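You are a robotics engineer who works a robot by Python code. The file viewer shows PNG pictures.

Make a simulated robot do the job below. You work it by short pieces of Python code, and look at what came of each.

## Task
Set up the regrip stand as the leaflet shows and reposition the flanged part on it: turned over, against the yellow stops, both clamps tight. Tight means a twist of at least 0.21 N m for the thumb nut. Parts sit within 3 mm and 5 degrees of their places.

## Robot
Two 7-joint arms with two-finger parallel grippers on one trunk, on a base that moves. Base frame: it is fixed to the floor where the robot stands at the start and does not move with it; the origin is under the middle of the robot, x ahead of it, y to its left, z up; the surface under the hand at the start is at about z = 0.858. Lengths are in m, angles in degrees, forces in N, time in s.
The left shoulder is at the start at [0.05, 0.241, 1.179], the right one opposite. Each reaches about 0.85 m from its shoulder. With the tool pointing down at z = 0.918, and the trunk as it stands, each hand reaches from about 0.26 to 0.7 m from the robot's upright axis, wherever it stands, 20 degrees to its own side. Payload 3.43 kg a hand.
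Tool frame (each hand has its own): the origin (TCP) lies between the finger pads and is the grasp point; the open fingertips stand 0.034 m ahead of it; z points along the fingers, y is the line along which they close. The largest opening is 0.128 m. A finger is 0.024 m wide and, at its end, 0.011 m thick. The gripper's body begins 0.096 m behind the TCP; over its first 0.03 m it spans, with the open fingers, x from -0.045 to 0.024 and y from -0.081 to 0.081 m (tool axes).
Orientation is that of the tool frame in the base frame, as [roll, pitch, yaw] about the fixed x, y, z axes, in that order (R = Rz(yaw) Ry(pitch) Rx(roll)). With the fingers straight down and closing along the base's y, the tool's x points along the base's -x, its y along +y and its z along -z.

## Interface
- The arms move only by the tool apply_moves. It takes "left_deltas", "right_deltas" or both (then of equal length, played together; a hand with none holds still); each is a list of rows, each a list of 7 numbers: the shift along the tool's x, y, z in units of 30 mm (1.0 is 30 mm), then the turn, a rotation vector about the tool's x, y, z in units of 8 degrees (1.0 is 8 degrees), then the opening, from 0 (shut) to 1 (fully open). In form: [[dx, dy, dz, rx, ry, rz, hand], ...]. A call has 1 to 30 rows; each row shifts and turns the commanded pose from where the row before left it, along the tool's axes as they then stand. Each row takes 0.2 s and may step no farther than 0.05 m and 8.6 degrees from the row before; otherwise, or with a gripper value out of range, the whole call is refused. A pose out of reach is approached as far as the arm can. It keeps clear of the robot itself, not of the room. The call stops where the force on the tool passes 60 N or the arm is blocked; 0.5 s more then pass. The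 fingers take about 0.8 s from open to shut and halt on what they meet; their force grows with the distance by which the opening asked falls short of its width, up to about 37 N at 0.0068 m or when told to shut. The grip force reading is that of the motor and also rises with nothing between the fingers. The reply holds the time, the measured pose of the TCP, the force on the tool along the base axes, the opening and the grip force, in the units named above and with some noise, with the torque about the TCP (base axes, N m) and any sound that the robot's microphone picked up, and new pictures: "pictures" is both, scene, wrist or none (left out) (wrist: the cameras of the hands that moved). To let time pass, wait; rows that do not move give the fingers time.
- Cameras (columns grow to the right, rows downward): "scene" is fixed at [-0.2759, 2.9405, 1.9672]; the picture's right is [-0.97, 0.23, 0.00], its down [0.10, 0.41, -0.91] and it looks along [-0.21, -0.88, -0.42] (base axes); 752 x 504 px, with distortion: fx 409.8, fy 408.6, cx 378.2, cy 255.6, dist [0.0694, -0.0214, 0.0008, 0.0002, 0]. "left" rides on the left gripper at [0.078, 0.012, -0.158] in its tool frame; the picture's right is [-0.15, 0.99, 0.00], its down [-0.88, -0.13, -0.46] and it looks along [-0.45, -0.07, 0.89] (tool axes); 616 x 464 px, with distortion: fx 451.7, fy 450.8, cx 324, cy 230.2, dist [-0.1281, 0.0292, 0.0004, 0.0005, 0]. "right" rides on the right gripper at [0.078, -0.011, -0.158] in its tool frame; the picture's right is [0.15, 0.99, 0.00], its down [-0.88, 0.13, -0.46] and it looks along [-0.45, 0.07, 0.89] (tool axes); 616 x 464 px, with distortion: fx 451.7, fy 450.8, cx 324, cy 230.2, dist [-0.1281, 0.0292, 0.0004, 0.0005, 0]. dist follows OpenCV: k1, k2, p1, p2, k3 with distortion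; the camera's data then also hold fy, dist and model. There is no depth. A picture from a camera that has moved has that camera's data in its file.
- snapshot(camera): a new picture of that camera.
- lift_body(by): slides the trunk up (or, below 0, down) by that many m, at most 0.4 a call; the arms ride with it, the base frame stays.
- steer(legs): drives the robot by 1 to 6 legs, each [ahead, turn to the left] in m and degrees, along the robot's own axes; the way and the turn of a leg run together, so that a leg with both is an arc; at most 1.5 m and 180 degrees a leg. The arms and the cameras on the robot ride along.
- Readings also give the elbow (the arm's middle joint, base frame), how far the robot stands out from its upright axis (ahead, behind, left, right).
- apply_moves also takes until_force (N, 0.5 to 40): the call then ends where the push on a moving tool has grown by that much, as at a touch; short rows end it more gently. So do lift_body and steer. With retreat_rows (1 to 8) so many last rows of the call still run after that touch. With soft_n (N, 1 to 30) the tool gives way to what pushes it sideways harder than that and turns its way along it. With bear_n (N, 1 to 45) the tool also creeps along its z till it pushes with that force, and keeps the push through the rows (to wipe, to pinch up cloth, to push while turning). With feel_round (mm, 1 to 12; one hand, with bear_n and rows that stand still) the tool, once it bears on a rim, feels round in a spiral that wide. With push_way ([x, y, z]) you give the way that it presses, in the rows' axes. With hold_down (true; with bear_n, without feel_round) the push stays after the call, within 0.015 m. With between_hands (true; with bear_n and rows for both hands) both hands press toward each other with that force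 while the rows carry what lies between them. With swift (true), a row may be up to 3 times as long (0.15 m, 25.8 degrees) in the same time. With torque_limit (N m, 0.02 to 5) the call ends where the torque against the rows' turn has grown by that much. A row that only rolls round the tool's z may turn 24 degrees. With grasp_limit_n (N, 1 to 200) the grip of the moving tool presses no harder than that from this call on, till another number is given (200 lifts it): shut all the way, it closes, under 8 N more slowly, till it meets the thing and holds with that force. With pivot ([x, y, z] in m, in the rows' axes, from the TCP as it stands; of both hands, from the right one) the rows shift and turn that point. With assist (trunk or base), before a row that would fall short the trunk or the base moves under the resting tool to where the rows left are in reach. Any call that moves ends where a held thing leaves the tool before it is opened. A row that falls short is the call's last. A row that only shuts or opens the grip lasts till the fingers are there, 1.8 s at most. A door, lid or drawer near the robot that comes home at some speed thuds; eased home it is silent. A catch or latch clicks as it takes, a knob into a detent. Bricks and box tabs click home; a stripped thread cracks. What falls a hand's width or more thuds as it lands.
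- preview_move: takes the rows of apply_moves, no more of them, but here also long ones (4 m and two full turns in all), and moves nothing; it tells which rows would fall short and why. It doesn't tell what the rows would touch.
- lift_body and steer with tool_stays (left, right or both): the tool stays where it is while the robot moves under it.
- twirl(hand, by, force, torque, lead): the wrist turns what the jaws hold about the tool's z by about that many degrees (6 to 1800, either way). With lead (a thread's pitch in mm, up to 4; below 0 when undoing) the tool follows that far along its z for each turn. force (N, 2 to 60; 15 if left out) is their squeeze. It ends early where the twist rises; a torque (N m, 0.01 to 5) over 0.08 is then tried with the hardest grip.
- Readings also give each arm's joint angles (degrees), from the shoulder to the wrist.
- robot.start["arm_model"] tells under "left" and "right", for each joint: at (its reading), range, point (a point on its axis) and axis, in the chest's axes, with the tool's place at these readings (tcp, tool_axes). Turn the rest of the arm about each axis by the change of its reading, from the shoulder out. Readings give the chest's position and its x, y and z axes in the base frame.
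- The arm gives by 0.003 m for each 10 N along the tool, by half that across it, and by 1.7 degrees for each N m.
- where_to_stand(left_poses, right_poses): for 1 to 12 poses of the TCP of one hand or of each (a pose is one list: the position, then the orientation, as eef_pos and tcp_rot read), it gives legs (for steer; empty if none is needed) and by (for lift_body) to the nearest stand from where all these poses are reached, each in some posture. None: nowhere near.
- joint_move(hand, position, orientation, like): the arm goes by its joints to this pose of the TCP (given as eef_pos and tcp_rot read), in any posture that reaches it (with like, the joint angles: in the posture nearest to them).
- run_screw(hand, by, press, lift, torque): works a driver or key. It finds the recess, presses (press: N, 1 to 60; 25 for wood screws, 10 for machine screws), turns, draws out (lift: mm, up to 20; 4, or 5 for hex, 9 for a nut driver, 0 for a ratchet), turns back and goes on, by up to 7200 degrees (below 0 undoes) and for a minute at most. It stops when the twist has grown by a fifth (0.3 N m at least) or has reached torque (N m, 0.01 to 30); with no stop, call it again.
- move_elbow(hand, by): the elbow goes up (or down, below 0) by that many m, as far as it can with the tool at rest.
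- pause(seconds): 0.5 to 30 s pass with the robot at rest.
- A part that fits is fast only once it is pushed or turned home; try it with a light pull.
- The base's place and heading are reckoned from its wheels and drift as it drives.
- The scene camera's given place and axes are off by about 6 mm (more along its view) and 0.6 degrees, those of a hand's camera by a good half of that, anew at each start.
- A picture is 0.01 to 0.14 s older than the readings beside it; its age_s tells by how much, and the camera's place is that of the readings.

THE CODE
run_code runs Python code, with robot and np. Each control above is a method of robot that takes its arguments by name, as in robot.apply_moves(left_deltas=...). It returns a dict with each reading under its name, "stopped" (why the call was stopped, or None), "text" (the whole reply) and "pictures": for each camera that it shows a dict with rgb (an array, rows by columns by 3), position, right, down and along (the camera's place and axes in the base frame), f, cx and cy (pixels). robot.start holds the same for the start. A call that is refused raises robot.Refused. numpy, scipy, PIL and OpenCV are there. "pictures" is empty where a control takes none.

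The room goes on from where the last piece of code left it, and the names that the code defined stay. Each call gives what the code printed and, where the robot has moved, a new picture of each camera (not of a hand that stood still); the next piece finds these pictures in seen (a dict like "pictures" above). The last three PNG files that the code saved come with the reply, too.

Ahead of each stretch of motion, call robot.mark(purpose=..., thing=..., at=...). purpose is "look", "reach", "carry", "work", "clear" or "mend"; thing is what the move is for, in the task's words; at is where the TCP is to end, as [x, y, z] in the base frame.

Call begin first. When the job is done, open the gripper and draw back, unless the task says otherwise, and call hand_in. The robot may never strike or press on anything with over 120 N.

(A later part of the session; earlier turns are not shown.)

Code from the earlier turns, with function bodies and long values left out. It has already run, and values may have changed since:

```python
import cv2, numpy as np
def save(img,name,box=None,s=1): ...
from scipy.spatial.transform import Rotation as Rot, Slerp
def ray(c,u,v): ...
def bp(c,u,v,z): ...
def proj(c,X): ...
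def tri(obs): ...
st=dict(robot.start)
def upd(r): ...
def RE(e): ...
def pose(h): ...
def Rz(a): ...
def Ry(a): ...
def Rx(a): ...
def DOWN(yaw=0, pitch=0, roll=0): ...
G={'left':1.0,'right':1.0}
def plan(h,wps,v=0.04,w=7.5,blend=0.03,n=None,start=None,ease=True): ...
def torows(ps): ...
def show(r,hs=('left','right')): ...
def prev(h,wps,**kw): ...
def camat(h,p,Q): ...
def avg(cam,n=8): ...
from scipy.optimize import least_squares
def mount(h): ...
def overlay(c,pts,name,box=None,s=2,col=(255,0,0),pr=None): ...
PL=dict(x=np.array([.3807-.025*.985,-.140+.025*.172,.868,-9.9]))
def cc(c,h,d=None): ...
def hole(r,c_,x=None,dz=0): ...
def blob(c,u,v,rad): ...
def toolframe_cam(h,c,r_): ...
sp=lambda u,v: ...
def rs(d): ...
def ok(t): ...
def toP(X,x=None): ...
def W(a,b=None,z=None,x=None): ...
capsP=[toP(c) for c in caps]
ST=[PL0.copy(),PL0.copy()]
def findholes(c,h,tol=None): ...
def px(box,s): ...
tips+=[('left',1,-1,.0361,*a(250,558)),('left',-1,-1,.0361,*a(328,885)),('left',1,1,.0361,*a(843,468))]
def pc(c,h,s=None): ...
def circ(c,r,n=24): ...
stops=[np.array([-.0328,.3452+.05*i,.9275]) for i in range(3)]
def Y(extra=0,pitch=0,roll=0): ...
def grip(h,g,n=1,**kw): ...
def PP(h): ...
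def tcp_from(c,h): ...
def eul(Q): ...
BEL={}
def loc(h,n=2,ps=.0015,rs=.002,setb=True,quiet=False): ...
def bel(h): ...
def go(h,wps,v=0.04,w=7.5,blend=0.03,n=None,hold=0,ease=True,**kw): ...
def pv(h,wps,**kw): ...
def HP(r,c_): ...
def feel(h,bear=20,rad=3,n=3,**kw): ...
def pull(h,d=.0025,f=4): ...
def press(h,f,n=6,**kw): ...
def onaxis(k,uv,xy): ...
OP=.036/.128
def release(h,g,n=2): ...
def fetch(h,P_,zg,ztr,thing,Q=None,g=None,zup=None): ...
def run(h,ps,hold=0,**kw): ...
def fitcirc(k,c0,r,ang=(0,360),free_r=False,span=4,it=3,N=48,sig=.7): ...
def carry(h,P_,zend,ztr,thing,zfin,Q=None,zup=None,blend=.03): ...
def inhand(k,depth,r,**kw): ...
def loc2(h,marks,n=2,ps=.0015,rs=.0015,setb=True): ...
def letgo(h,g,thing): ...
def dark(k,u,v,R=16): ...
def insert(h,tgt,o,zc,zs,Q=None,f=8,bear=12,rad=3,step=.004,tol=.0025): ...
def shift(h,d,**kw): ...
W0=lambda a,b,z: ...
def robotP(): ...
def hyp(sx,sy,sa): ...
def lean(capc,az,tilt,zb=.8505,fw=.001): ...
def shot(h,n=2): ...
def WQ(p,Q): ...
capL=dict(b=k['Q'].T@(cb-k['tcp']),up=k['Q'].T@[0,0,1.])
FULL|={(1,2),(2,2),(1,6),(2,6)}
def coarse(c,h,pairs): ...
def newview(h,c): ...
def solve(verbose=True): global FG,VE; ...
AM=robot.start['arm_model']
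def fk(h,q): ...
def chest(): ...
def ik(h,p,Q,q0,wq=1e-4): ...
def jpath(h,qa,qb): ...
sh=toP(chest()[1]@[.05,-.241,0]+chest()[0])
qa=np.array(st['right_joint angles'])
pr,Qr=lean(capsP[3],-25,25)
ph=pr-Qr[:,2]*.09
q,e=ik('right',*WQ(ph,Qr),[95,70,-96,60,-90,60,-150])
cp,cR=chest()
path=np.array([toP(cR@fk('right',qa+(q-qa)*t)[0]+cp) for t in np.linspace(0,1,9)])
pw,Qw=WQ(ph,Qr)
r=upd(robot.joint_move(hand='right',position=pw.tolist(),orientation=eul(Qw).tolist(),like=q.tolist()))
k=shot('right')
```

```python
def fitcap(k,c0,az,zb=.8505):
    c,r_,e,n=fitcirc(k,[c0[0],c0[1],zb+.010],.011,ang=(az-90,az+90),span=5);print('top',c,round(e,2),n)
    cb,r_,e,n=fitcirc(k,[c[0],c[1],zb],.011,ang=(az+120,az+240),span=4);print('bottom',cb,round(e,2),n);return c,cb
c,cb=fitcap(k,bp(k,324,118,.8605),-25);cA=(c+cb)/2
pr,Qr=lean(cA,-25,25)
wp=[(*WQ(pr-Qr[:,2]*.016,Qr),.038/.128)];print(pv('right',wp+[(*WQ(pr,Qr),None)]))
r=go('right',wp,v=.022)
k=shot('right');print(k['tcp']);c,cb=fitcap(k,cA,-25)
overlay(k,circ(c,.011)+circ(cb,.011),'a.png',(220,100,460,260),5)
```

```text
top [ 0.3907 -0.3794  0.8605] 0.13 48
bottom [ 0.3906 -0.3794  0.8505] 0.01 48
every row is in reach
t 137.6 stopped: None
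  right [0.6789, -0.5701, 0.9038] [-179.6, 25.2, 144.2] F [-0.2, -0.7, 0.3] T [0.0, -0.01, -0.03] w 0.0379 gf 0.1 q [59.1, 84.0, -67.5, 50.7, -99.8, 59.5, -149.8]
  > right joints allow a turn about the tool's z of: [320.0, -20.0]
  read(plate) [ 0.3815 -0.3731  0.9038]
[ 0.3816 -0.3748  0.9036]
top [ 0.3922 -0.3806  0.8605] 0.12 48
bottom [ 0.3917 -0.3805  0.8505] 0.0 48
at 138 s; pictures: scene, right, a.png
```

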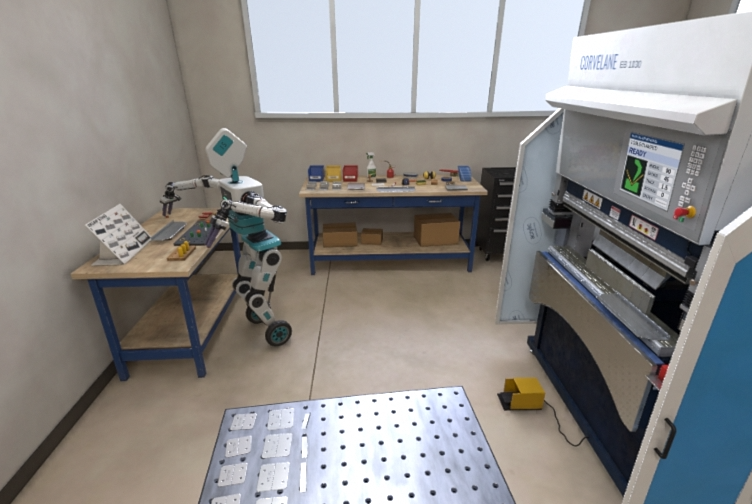

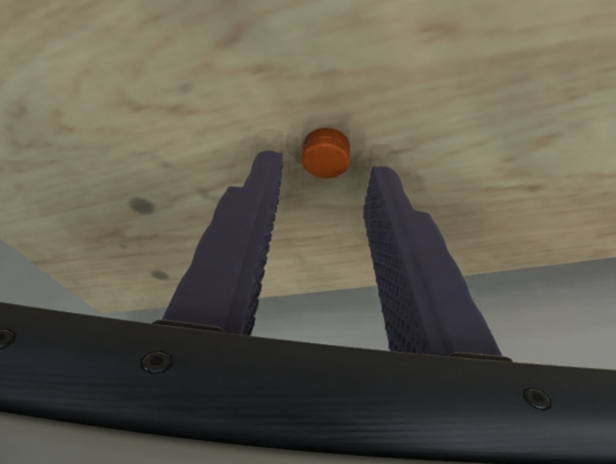

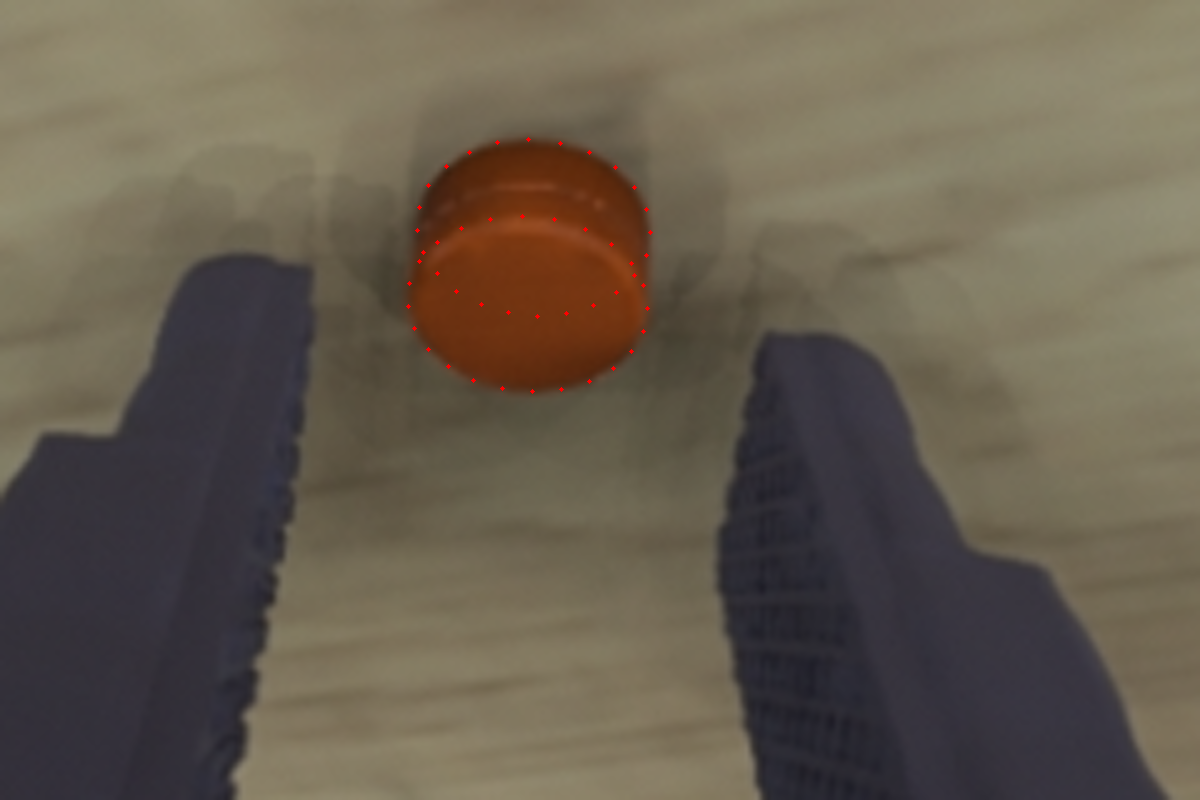

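```python
a=px((220,100),5)
tips+=[('right',1,-1,.0379,*a(312,268)),('right',1,1,.0379,*a(768,335)),('right',-1,1,.0379,*a(717,555))]
solve()
k=shot('right');c,cb=fitcap(k,cA,-25);cA=(c+cb)/2
pr,Qr=lean(cA,-25,25,fw=.002);d=pr-k['tcp'];print(d)
r=shift('right',d,v=.008)
r=grip('right',0)
k=shot('right');print(k['tcp']);KB2=k
zt=(k['tcp'][2]+PP('right')[2])/2;zb=.8505+(k['tcp'][2]-zt)
c,cb=fitcap(k,cA,-25,zb)
capR=dict(b=k['Q'].T@(cb-k['tcp']),up=k['Q'].T@[0,0,1.]);print(capR)
overlay(k,circ(c,.011)+circ(cb,.011),'a.png',(260,120,390,250),6)
```

```text
rms 0.35 plate [  0.3736  -0.1324   0.868  -10.7338] 
calL [ 0.0015  0.0009  0.0011 -0.0029 -0.0013  0.0082] 
calR [-0.0027  0.0017  0.0062 -0.0024  0.0086  0.0019] 
FG [-0.0004  0.001  -0.0001] last view [-0.0007  0.0002  0.     -0.0004 -0.0002 -0.0003]
top [ 0.3922 -0.3806  0.8605] 0.13 48
bottom [ 0.3918 -0.3806  0.8505] 0.03 48
[ 0.0054 -0.0034 -0.016 ]
t 138.7 stopped: None
  right [0.6831, -0.5749, 0.8871] [-179.8, 25.1, 144.0] F [-0.1, -0.3, 0.1] T [-0.01, -0.02, 0.01] w 0.0379 gf 0.1 q [58.0, 81.6, -67.8, 46.4, -98.5, 57.4, -152.0]
  > right joints allow a turn about the tool's z of: [320.0, -20.0]
  read(plate) [ 0.3865 -0.3771  0.8871]
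t 139.5 stopped: None
  right [0.683, -0.575, 0.8871] [-179.9, 25.2, 144.1] F [-0.9, 0.3, -0.1] T [0.03, 0.0, 0.01] w 0.0209 gf 37.4 q [58.0, 81.6, -67.8, 46.4, -98.6, 57.4, -152.0]
  > right joints allow a turn about the tool's z of: [320.0, -20.0]
[ 0.3859 -0.3779  0.8874]
top [ 0.3908 -0.3804  0.8606] 0.24 48
bottom [ 0.3903 -0.3804  0.8506] 0.01 48
{'b': array([ 0.011 , -0.0001,  0.0354]), 'up': array([-0.4238, -0.0063, -0.9057])}
at 140 s; pictures: scene, right, a.png
```

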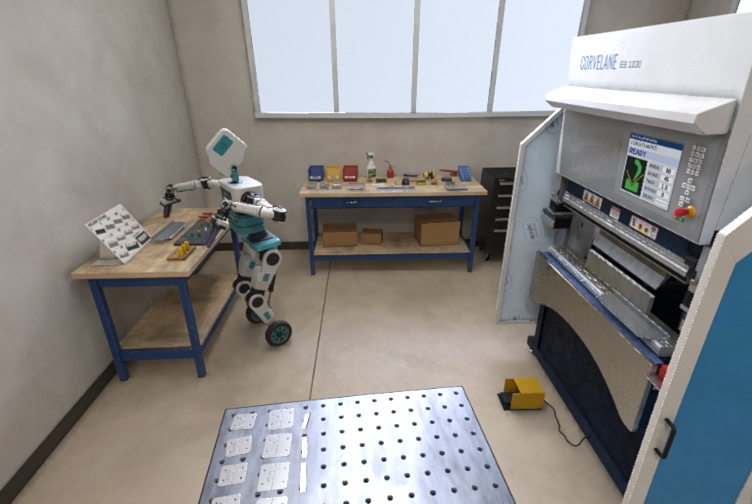

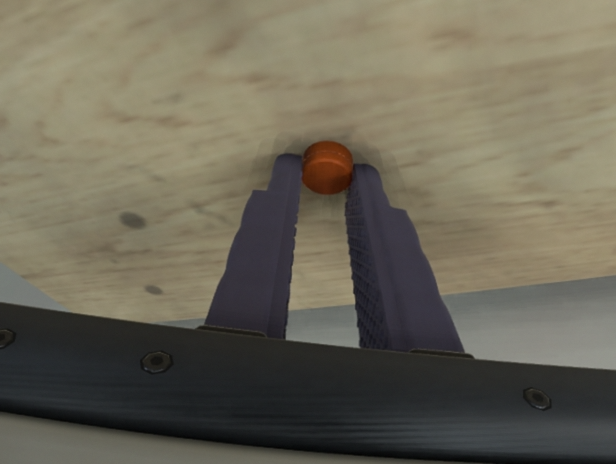

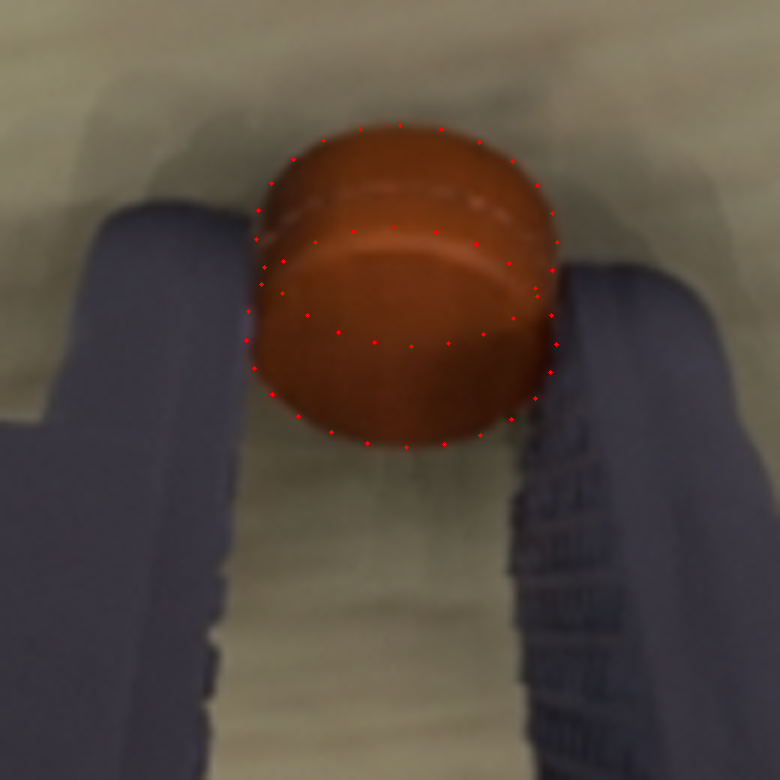

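```python
def placepose(cap,az,tilt,top):
    Q=DOWN(az,tilt);u=Q@cap['up'];ax=np.cross(u,[0,0,1.]);Q=Rot.from_rotvec(ax).as_matrix()@Q
    return np.array(top,float)-Q@cap['b'],Q
rp=robotP();HD=-20
pR,QR=placepose(capR,15,25,[.025,-.1,.9003]);pL,QL=placepose(capL,-50,35,[.025,.1,.9003]);print(pR,pL)
T=hyp(rp[0],rp[1],HD)
p0,Q0=bel('right')
wp=[(p0+[-.015,.01,.06],None,None),(W(.2,-.2,1.02),WQ(pR,DOWN(15,25))[1],None),(*T(pR+[0,0,.085],QR),None)]
print(pv('right',wp+[(*T(pR,QR),None)],blend=.1))
print('left later:',pv('left',[(*T(pL+[0,0,.07],QL),None),(*T(pL,QL),None)]))
```

```text
[ 0.02  -0.101  0.937] [0.0176 0.1091 0.9365]
every row is in reach
left later: left hand would fall short: row 3, 4 (row 3: joint 4 at its end (1 is at the shoulder); short by 0.021 m and 3.0 degrees; the last pose is in reach with the trunk moved by 0.05 m; with assist the robot looks for a place from which the rows are in reach)
at 140 s; pictures: scene
```

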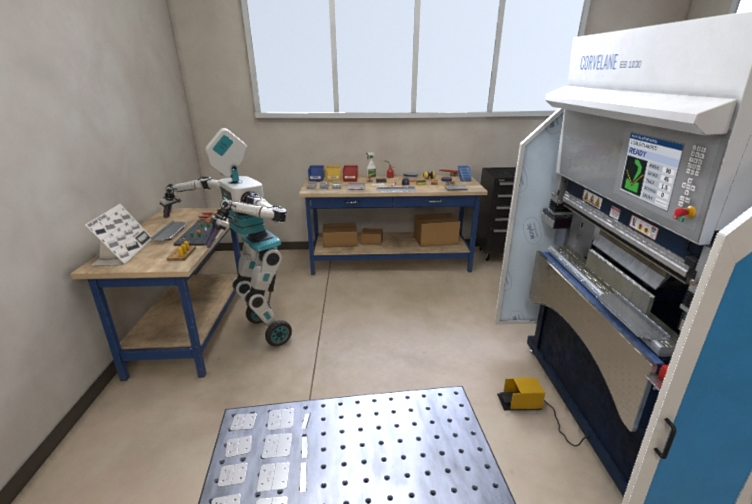

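```python
robot.mark(purpose='carry',thing='orange cap',at=W(pR).tolist())
r=go('right',wp,blend=.1)
r=upd(robot.steer(legs=[[0,HD-rp[2]]]));show(r);BEL.clear()
ST.append(PL['x'].copy());cur=4
R4=avg('right',3);L4=avg('left',3)
k=pc(R4,'right');overlay(k,[HP(i,j) for i in range(4) for j in range(9)],'a.png',None,2)
k=pc(L4,'left');overlay(k,[HP(i,j) for i in range(4) for j in range(9)],'b.png',None,2)
```

```text
t 144.6 stopped: None
  right [0.4248, 0.1821, 1.0223] [-179.7, 25.3, -121.0] F [-0.2, 0.7, -0.4] T [0.03, 0.01, 0.01] w 0.0209 gf 36.6 q [77.7, 26.1, -66.2, 114.5, -112.4, 94.4, -133.8]
  > right joints allow a turn about the tool's z of: [310.0, -40.0]
  read(plate) [-0.0083  0.3186  1.0223]
t 147.5 stopped: None
  left [0.5259, 0.1461, 1.0398] [-179.8, 34.8, 153.5] F [0.3, 0.5, -0.8] T [-0.01, -0.02, -0.01] w 0.0208 gf 37.2 q [102.6, 98.3, -88.5, 139.6, 74.5, -76.1, 47.1]
  right [0.3769, -0.2351, 1.021] [-179.6, 25.0, -175.9] F [0.4, 0.2, -0.1] T [0.03, 0.0, 0.02] w 0.0209 gf 37.4 q [77.8, 25.9, -66.3, 114.2, -112.4, 94.6, -133.6]
at 148 s; pictures: scene, right, left, a.png, b.png
```

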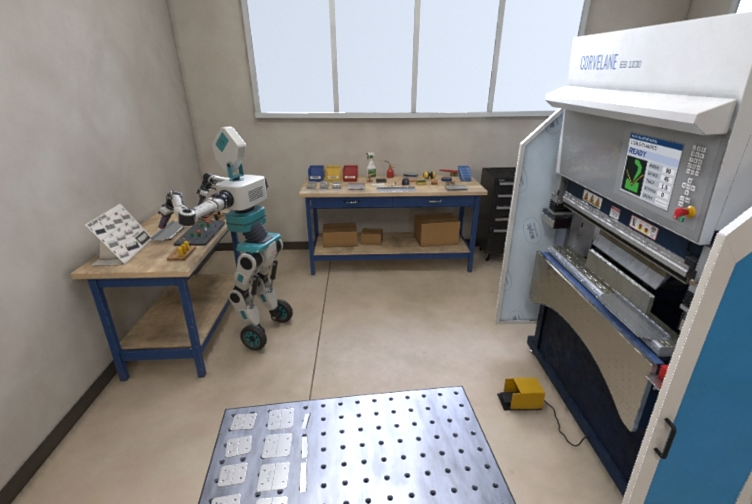

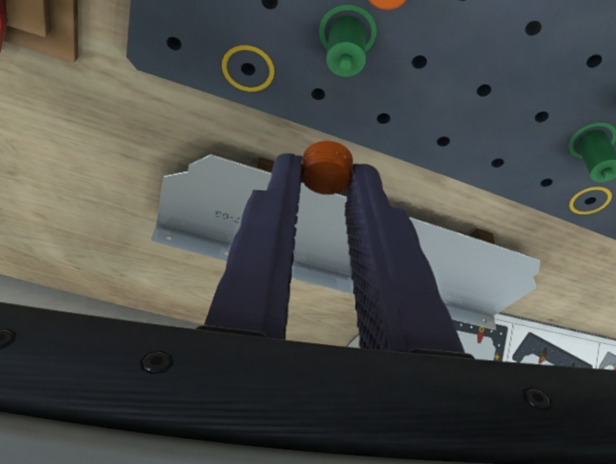

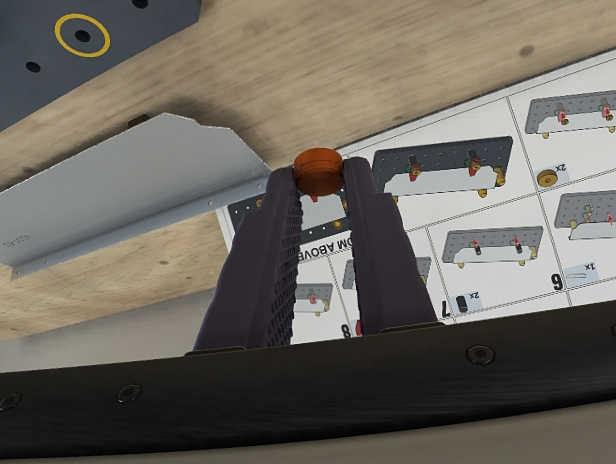

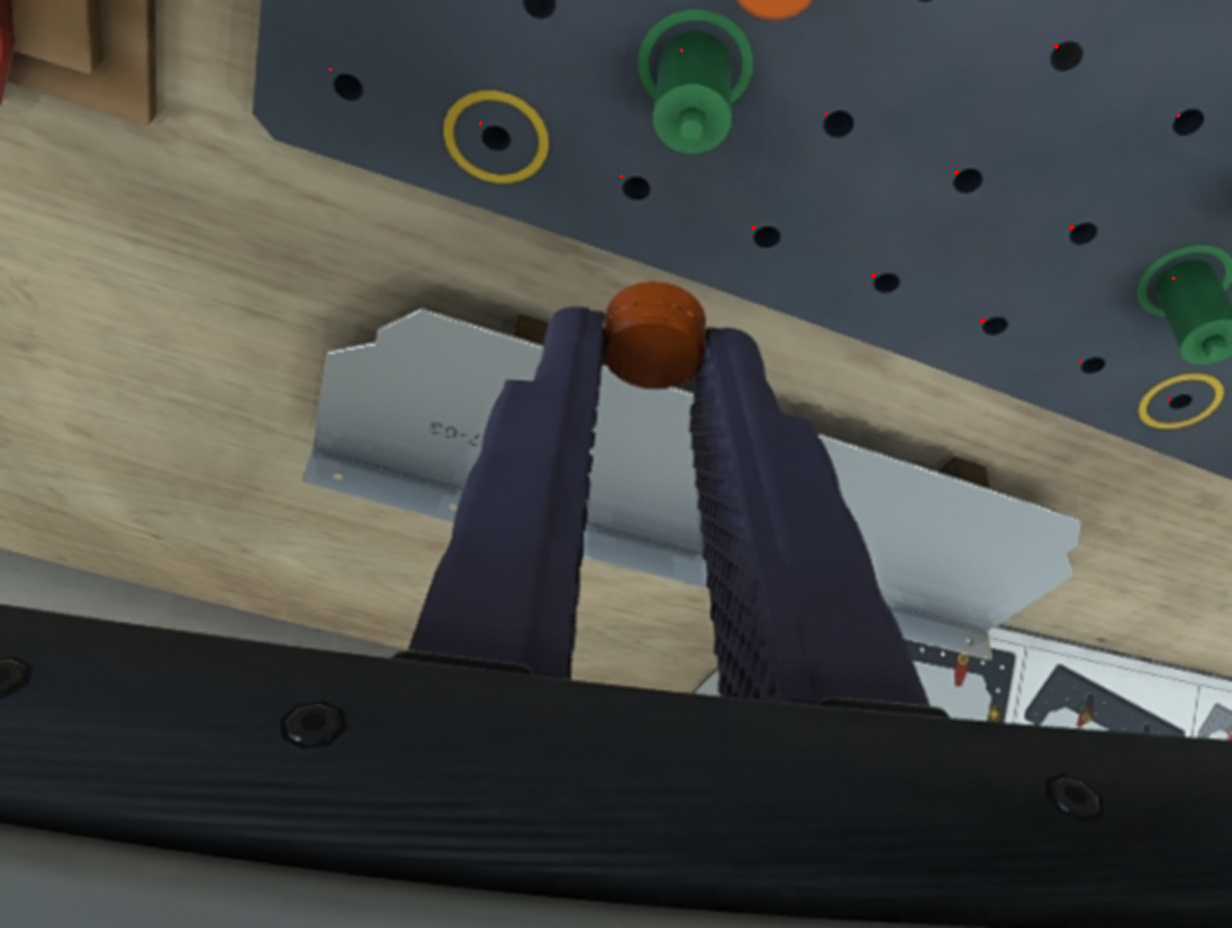

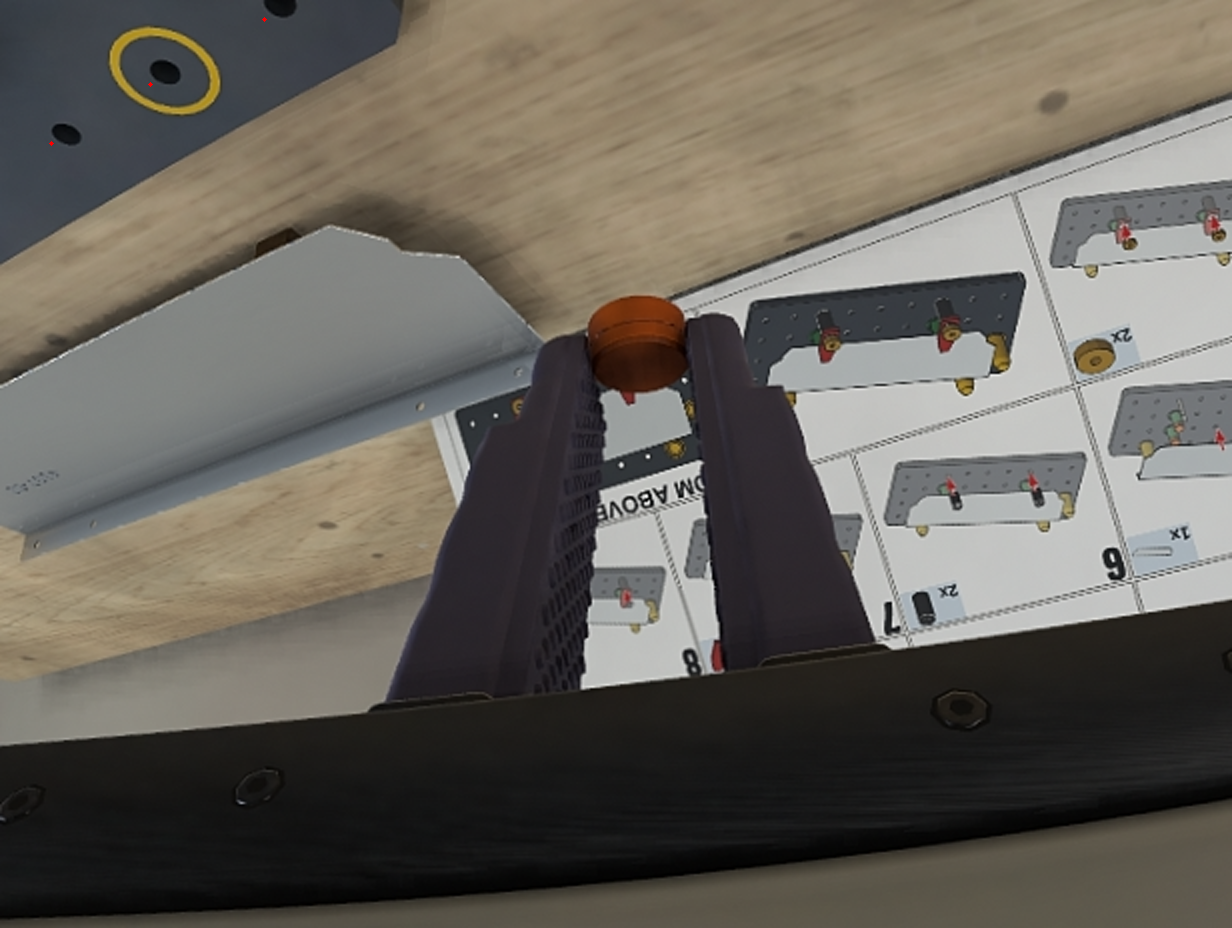

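```python
def findholes(c,h,tol=None):
    k=cc(c,h);out=[]
    for r in range(4):
        for j in range(9):
            if (r,j) in FULL: continue
            X=hole(r,j);D=X-k['position'];dd=D@k['along'];n=np.linalg.norm(D)
            if dd<.05 or n>dd*1.45: continue
            u,v=proj(k,X)[0];cu=proj(k,np.array(circ(X,.0052,12)));rad=np.sqrt(cv2.contourArea(cu.astype(np.float32))*1.047/np.pi)
            b=blob(c,u,v,rad*1.04)
            if b and .85<b[2]/rad<1.17 and (tol is None or np.hypot(b[0]-u,b[1]-v)<tol): out.append((r,j,b[0],b[1],b[2]/rad*.0052))
    return out
coarse(R4,'right',[((3,7),(248,69)),((3,1),(590,200.5))])
newview('right',R4);newview('left',L4);solve();print(robotP())
k=loc('right')
r=go('right',[(*WQ(pR+[0,0,.016],QR),None)],v=.025)
k=loc('right');cb0=k['tcp']+k['Q']@capR['b'];c,cb=fitcap(k,cb0,15,cb0[2]);print('pred',cb0)
overlay(k,circ(cb,.011)+circ([.025,-.1,.9003],.011),'a.png',(260,90,390,220),6)
```

```text
coarse shift [0.0022 0.0062 0.    ]
right 12 holes
left 2 holes
rms 0.34 plate [ 0.3761 -0.1269  0.868  -9.8101] 
calL [ 0.0015  0.0009  0.0012 -0.0029 -0.0014  0.008 ] 
calR [-0.0028  0.0016  0.0064 -0.003   0.009   0.0021] 
FG [-0.0004  0.001  -0.0003] last view [-0.0005  0.0003 -0.0001 -0.0001 -0.0003 -0.0002]
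[ -0.3988   0.0782 -21.1899]
right holes 12 e [ 0.0003  0.0002  0.0002 -0.0005  0.0004  0.0003] 
  tcp(plate) [ 0.0211 -0.1061  1.0207] [-179.46   25.07 -166.08] cam-read [ 0.0209 -0.1066  1.0206] bel None
t 148.9 stopped: None
  right [0.3766, -0.2292, 0.9537] [-179.5, 25.0, -174.6] F [0.1, -0.5, 0.4] T [0.02, 0.04, 0.01] w 0.0209 gf 37.4 q [71.2, 27.3, -72.4, 115.1, -120.3, 87.7, -134.4]
  > right joints allow a turn about the tool's z of: [330.0, -40.0]
  read(plate) [ 0.0179 -0.1007  0.9537]
right holes 11 e [-0.0001 -0.0001  0.0005  0.0004 -0.0008 -0.0006] 
  tcp(plate) [ 0.0201 -0.101   0.9525] [-179.53   25.   -164.69] cam-read [ 0.0197 -0.1009  0.9529] bel [ 0.02  -0.101  0.953]
top [ 0.0254 -0.0997  0.9257] 0.14 48
bottom [ 0.025  -0.1001  0.9157] 0.13 48
pred [ 0.0251 -0.1001  0.9157]
at 149 s; pictures: scene, right, a.png
```

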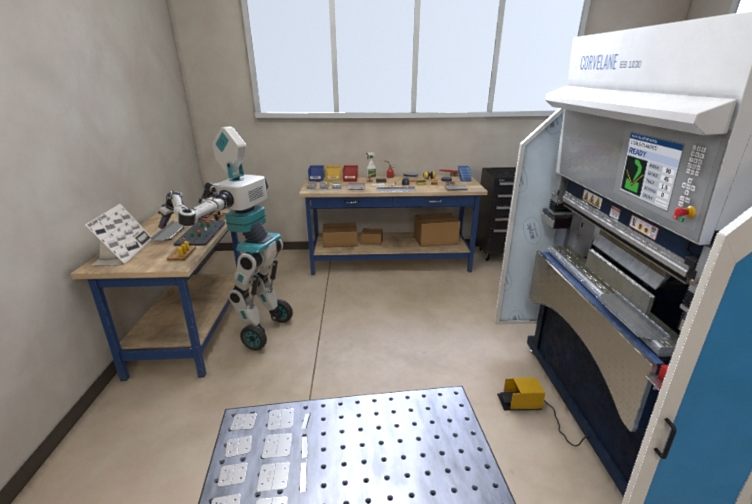

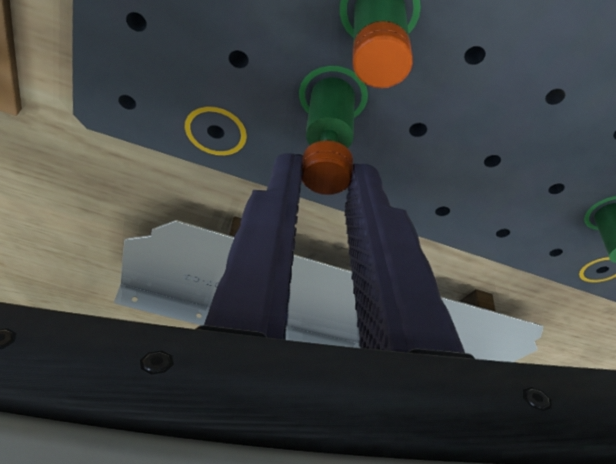

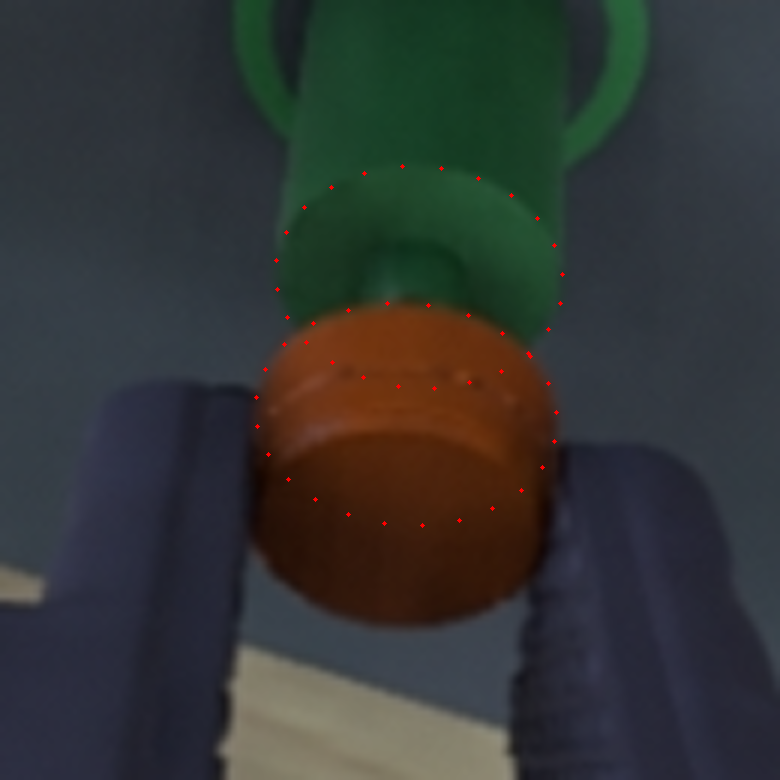

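```python
o=cb-k['tcp']
r=insert('right',[.025,-.1],o,.9003-o[2]+.0055,.9003-o[2],rad=0)
k=loc('right');cb0=k['tcp']+k['Q']@capR['b'];c,cb=fitcap(k,cb0,15,cb0[2]);print('pred',cb0)
overlay(k,circ(cb,.011)+circ([.025,-.1,.9003],.011),'a.png',(260,90,390,220),6)
```

```text
t 150.2 stopped: None
  right [0.3771, -0.2289, 0.9378] [-179.7, 25.3, -174.6] F [-0.7, 1.0, 6.3] T [0.05, 0.02, 0.0] w 0.0209 gf 36.7 q [69.5, 27.9, -73.7, 114.9, -122.3, 85.6, -134.7]
  > right joints allow a turn about the tool's z of: [340.0, -40.0]
  > heard: snap
  read(plate) [ 0.0184 -0.1004  0.9378]
right holes 12 e [ 0.0008  0.0012 -0.0007 -0.0002 -0.0005 -0.0016] 
  tcp(plate) [ 0.0203 -0.1012  0.937 ] [-179.73   25.22 -164.65] cam-read [ 0.0204 -0.1021  0.9356] bel [ 0.0201 -0.1009  0.933 ]
top [ 0.0258 -0.0999  0.9102] 0.12 48
bottom [ 0.0254 -0.1001  0.9002] 0.12 48
pred [ 0.0254 -0.1002  0.9002]
at 150 s; pictures: scene, right, a.png
```

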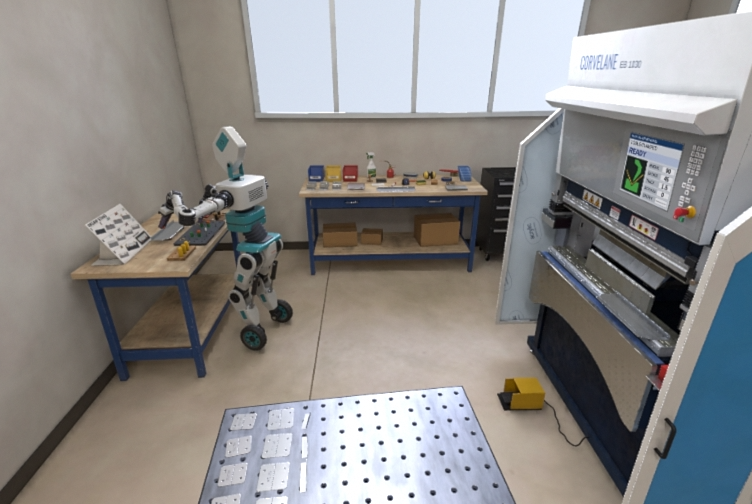

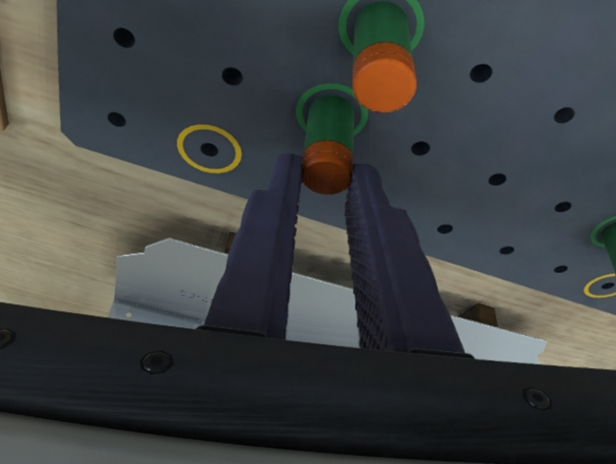

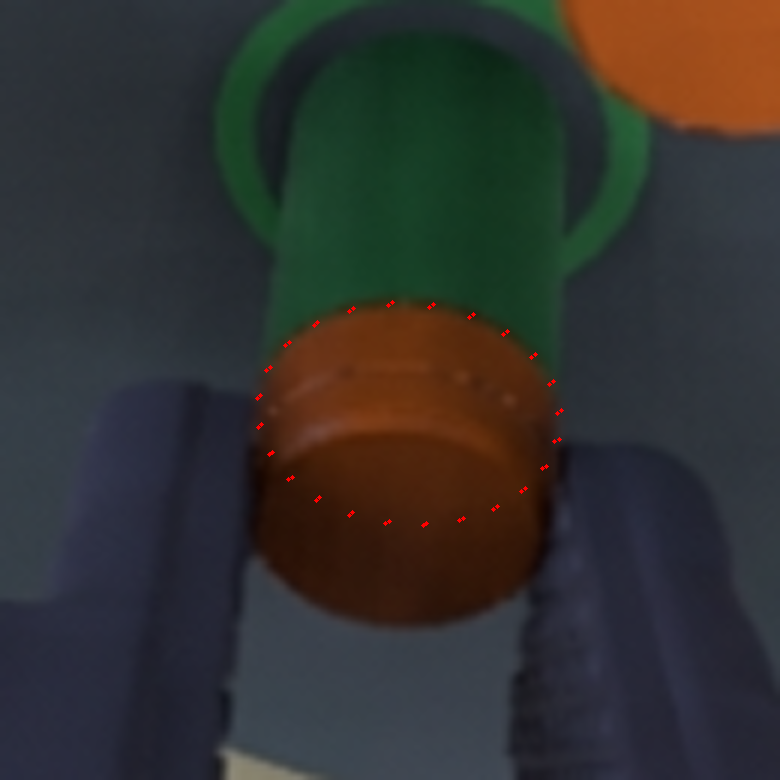

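```python
def pad(rows,n,front=False):
    z=[[0,0,0,0,0,0,rows[0 if front else -1][6]]]*(n-len(rows));return z+rows if front else rows+z
def both(psL,psR,**kw):
    a,b=torows(psL),torows(psR);n=max(len(a),len(b))
    r=upd(robot.apply_moves(left_deltas=pad(a,n),right_deltas=pad(b,n),**kw));G['left']=a[-1][6];G['right']=b[-1][6];show(r)
    if r['stopped'] or 'short' in r['text']:BEL.clear()
    else:BEL['left']=psL[-1][:2];BEL['right']=psR[-1][:2]
    return r
def pvb(psL,psR):
    a,b=torows(psL),torows(psR);n=max(len(a),len(b));return robot.preview_move(left_deltas=pad(a,n),right_deltas=pad(b,n))['text']
pL,QL=placepose(capL,-85,35,[.025,.1,.9003])
print(pv('left',[(*WQ(pL+[0,0,.07],QL),None),(*WQ(pL,QL),None)]))
robot.mark(purpose='clear',thing='orange cap',at=W(-.03,-.42,1.08).tolist())
p0,Q0=bel('right');r=run('right',[(p0,Q0,0),(p0+[0,0,.002],Q0,OP)],hold=2)
p0,Q0=bel('right')
psR=plan('right',[(p0+[-.01,-.003,.07],None,None),(*WQ([-.03,-.42,1.08],DOWN(-10)),.6)],blend=.05,start=bel('right'))
psL=plan('left',[(*WQ(pL+[0,.005,.075],QL),None),(*WQ(pL+[0,0,.016],QL),None)],blend=.04,start=bel('left'),n=len(psR)-1)
print(pvb(psL,psR))
```

```text
every row is in reach
t 151.2 stopped: None
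  right [0.3765, -0.2299, 0.9362] [-179.7, 25.2, -174.6] F [0.2, -0.3, 0.1] T [0.01, -0.01, -0.01] w 0.0359 gf 0.0 q [69.4, 27.9, -73.8, 115.0, -122.5, 85.5, -134.7]
  > right joints allow a turn about the tool's z of: [340.0, -40.0]
  read(plate) [ 0.0179 -0.1014  0.9362]
every row is in reach
at 151 s; pictures: scene, right
```

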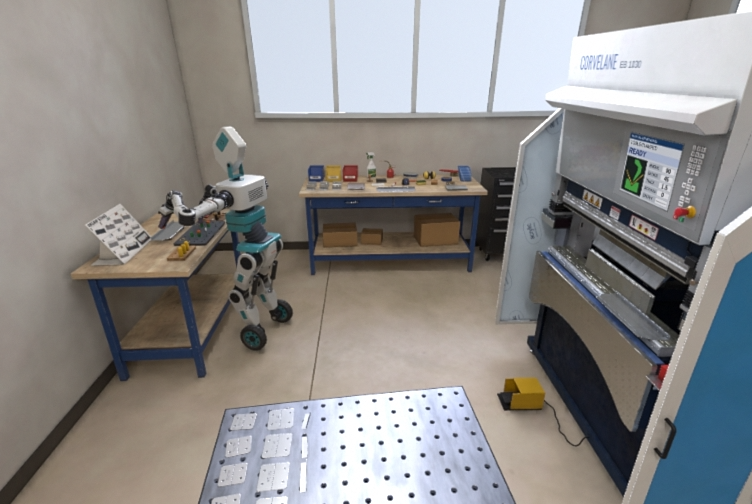

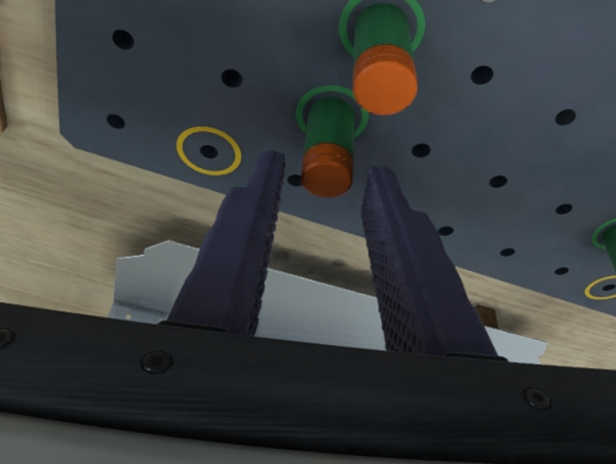

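```python
robot.mark(purpose='carry',thing='orange cap',at=W(pL).tolist())
r=both(psL,psR)
k=loc('left');cb0=k['tcp']+k['Q']@capL['b'];c,cb=fitcap(k,cb0,-85,cb0[2]);print('pred',cb0)
overlay(k,circ(cb,.011)+circ([.025,.1,.9003],.011),'a.png',(260,80,390,210),6)
```

```text
t 154.5 stopped: None
  left [0.4205, -0.0213, 0.9536] [-179.9, 34.8, 85.4] F [1.0, -0.5, -0.1] T [0.01, -0.07, 0.07] w 0.0208 gf 36.7 q [91.3, 76.2, -99.2, 132.0, 91.0, -49.5, -10.3]
  right [0.2719, -0.5337, 1.077] [-179.9, 0.0, 159.7] F [-0.3, -0.8, 0.2] T [0.01, -0.02, -0.01] w 0.0799 gf 0.1 q [100.2, 49.5, -81.4, 78.8, -86.6, 107.4, -160.1]
  > left joints allow a turn about the tool's z of: [160.0, -180.0]
  > right joints allow a turn about the tool's z of: [330.0, -10.0]
left holes 5 e [ 0.0015 -0.0004  0.0007 -0.0006  0.0004  0.0009] 
  tcp(plate) [0.0272 0.1123 0.9541] [-179.91   34.74   95.23] cam-read [0.0256 0.1128 0.9546] bel [0.0241 0.1117 0.9525]
top [0.0281 0.0993 0.9279] 0.12 43
bottom [0.0281 0.1005 0.9179] 0.11 46
pred [0.0281 0.1007 0.9179]
at 155 s; pictures: scene, right, left, a.png
```

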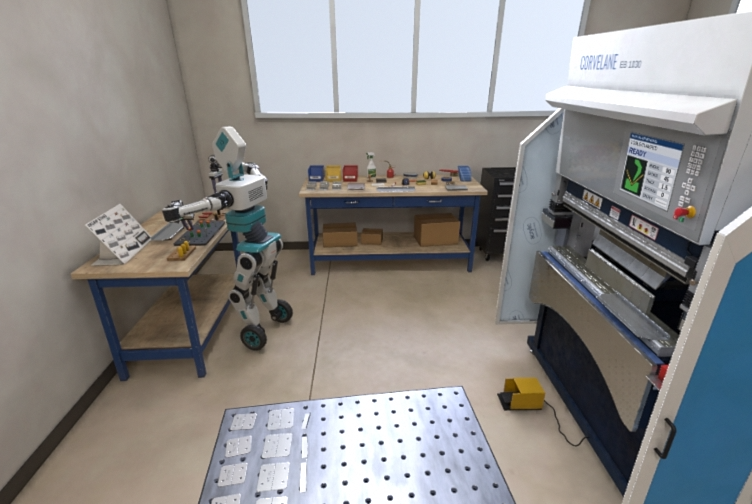

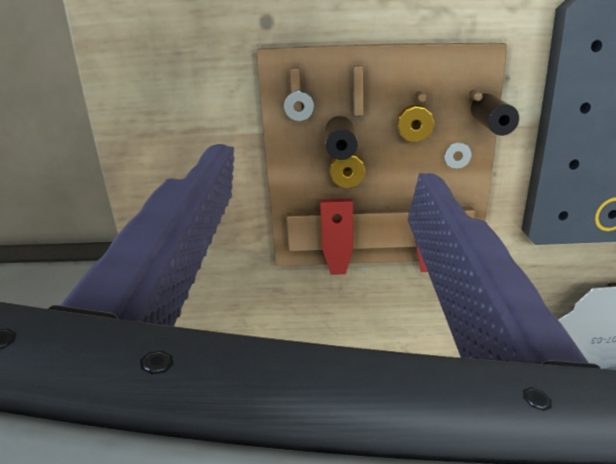

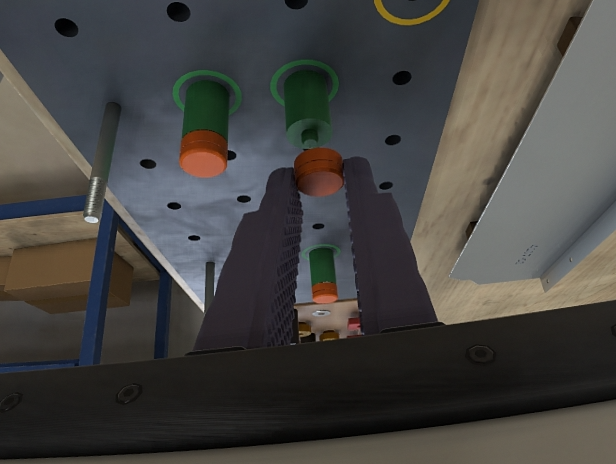

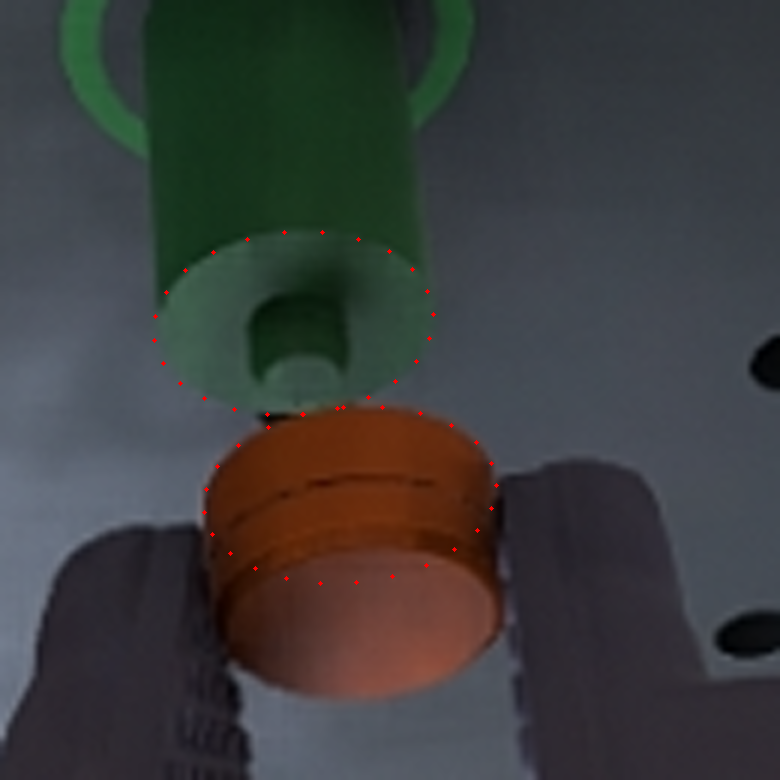

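```python
KS=k
o=cb-k['tcp']
r=insert('left',[.025,.1],o,.9003-o[2]+.0062,.9003-o[2],rad=0)
k=loc('left');cb0=k['tcp']+k['Q']@capL['b'];c,cb=fitcap(k,cb0,-85,cb0[2]);print('pred',cb0)
overlay(k,circ(cb,.011)+circ([.025,.1,.9003],.011),'a.png',(260,90,390,220),6)
```

```text
t 156.6 stopped: stopped in row 6 (left hand): the force on the tool changed by as much as was asked; the commanded pose now lies on the row's line, as far along as the tool got
  left [0.4185, -0.0204, 0.9354] [-179.9, 34.8, 85.4] F [-0.9, -0.1, 0.6] T [0.0, 0.04, 0.01] w 0.0208 gf 37.3 q [88.7, 75.7, -100.3, 132.0, 87.5, -47.1, -9.4]
  > left joints allow a turn about the tool's z of: [160.0, -180.0]
  > heard: snap
  > stopped in row 6 (left hand): the force on the tool changed by as much as was asked; the commanded pose now lies on the row's line, as far along as the tool got
  read(plate) [0.0236 0.1121 0.9354]
left holes 7 e [0.0001 0.0001 0.0005 0.0001 0.0004 0.0001] 
  tcp(plate) [0.0244 0.1111 0.9365] [-179.96   34.78   95.21] cam-read [0.0242 0.1115 0.9366] bel None
top [0.0254 0.0981 0.9103] 0.15 45
bottom [0.0252 0.099  0.9003] 0.12 46
pred [0.0253 0.0994 0.9003]
at 157 s; pictures: scene, right, left, a.png
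```

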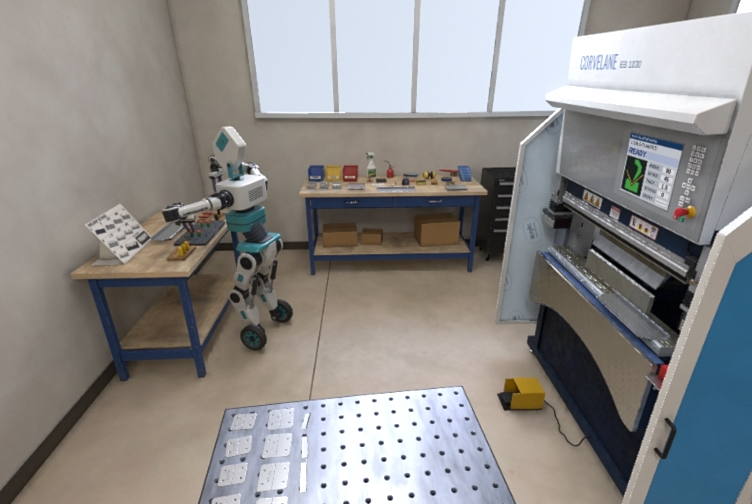

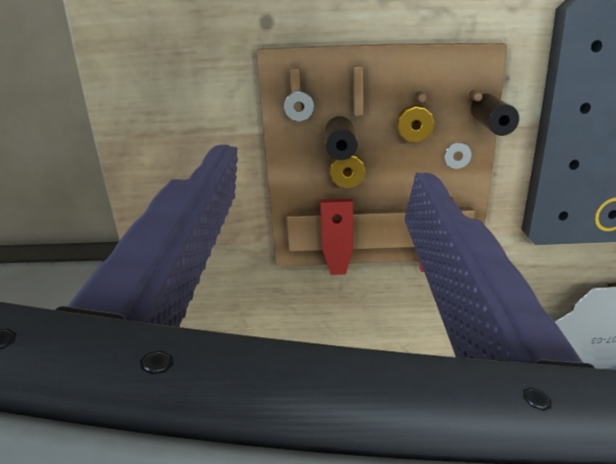

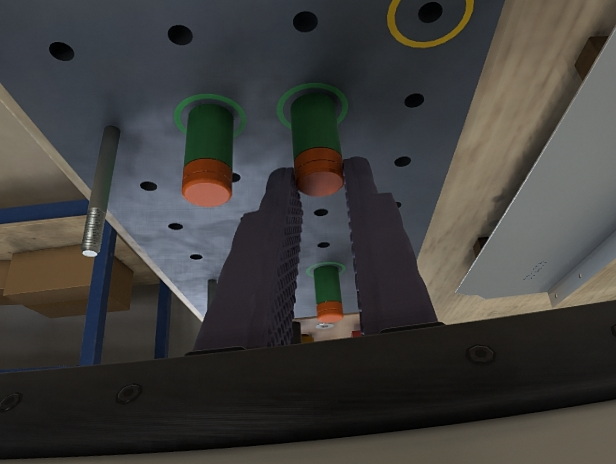

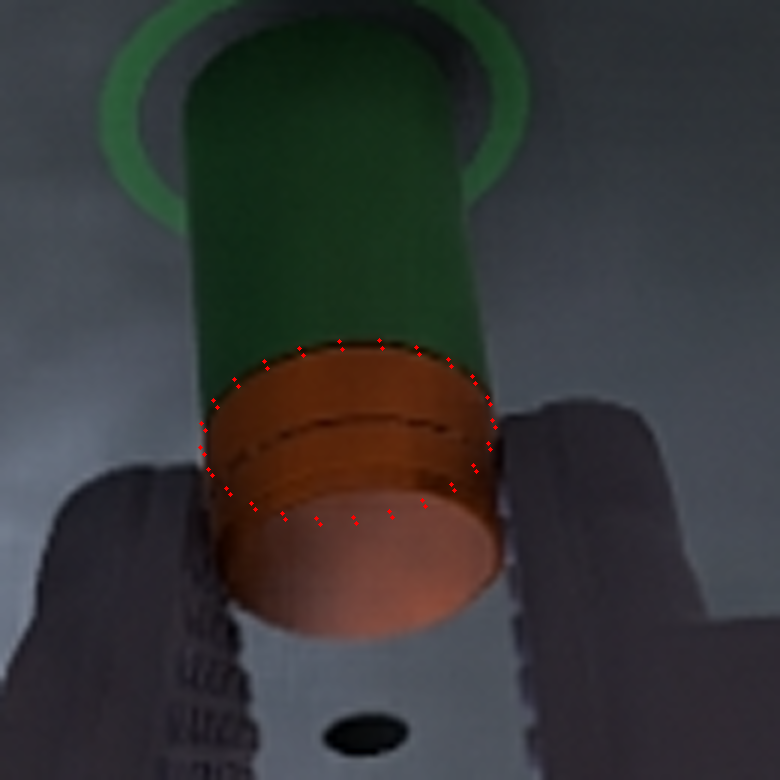

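```python
OS=.042/.128
letgo('left',OP,'orange cap')
print('stud top',onaxis(KS,(92,218),[-.075,.1]),onaxis(k,(90,252),[-.075,.1]))
r=fetch('left',stops[0],.931,1.0,'yellow stop',Q=Y(-90),g=OS)
k=loc('left');c,r_,e,n=fitcirc(k,stops[0],.009,span=6,free_r=True);print(c,r_,e,n)
overlay(k,circ(c,r_)+circ([c[0],c[1],.868],.0125),'a.png',(240,120,410,270),5)
```

```text
t 157.3 stopped: None
  left [0.4184, -0.0204, 0.9353] [-179.9, 34.8, 85.4] F [0.4, -0.4, -0.3] T [0.0, 0.0, 0.02] w 0.0359 gf 0.1 q [88.7, 75.7, -100.3, 132.0, 87.5, -47.1, -9.4]
  > left joints allow a turn about the tool's z of: [160.0, -180.0]
stud top [-0.0746  0.0998  0.935 ] [-0.0748  0.0999  0.9351]
t 160.5 stopped: None
  left [0.4009, 0.2202, 0.93] [-179.6, 0.1, 80.2] F [-0.4, -0.5, -0.4] T [0.0, 0.02, 0.0] w 0.0415 gf 0.0 q [91.9, 103.1, -95.0, 141.5, 87.6, -88.5, -30.7]
  > left joints allow a turn about the tool's z of: [140.0, -200.0]
  read(plate) [-0.0347  0.3462  0.93  ]
left holes 0 e [0. 0. 0. 0. 0. 0.] 
  tcp(plate) [-0.0335  0.346   0.9317] [-179.84    0.03   89.73] cam-read [-0.0335  0.346   0.9317] bel [-0.0328  0.3452  0.931 ]
[-0.0331  0.3453  0.9275] 0.008777175790593186 0.43705426488499055 47
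at 161 s; pictures: scene, left, a.png
```

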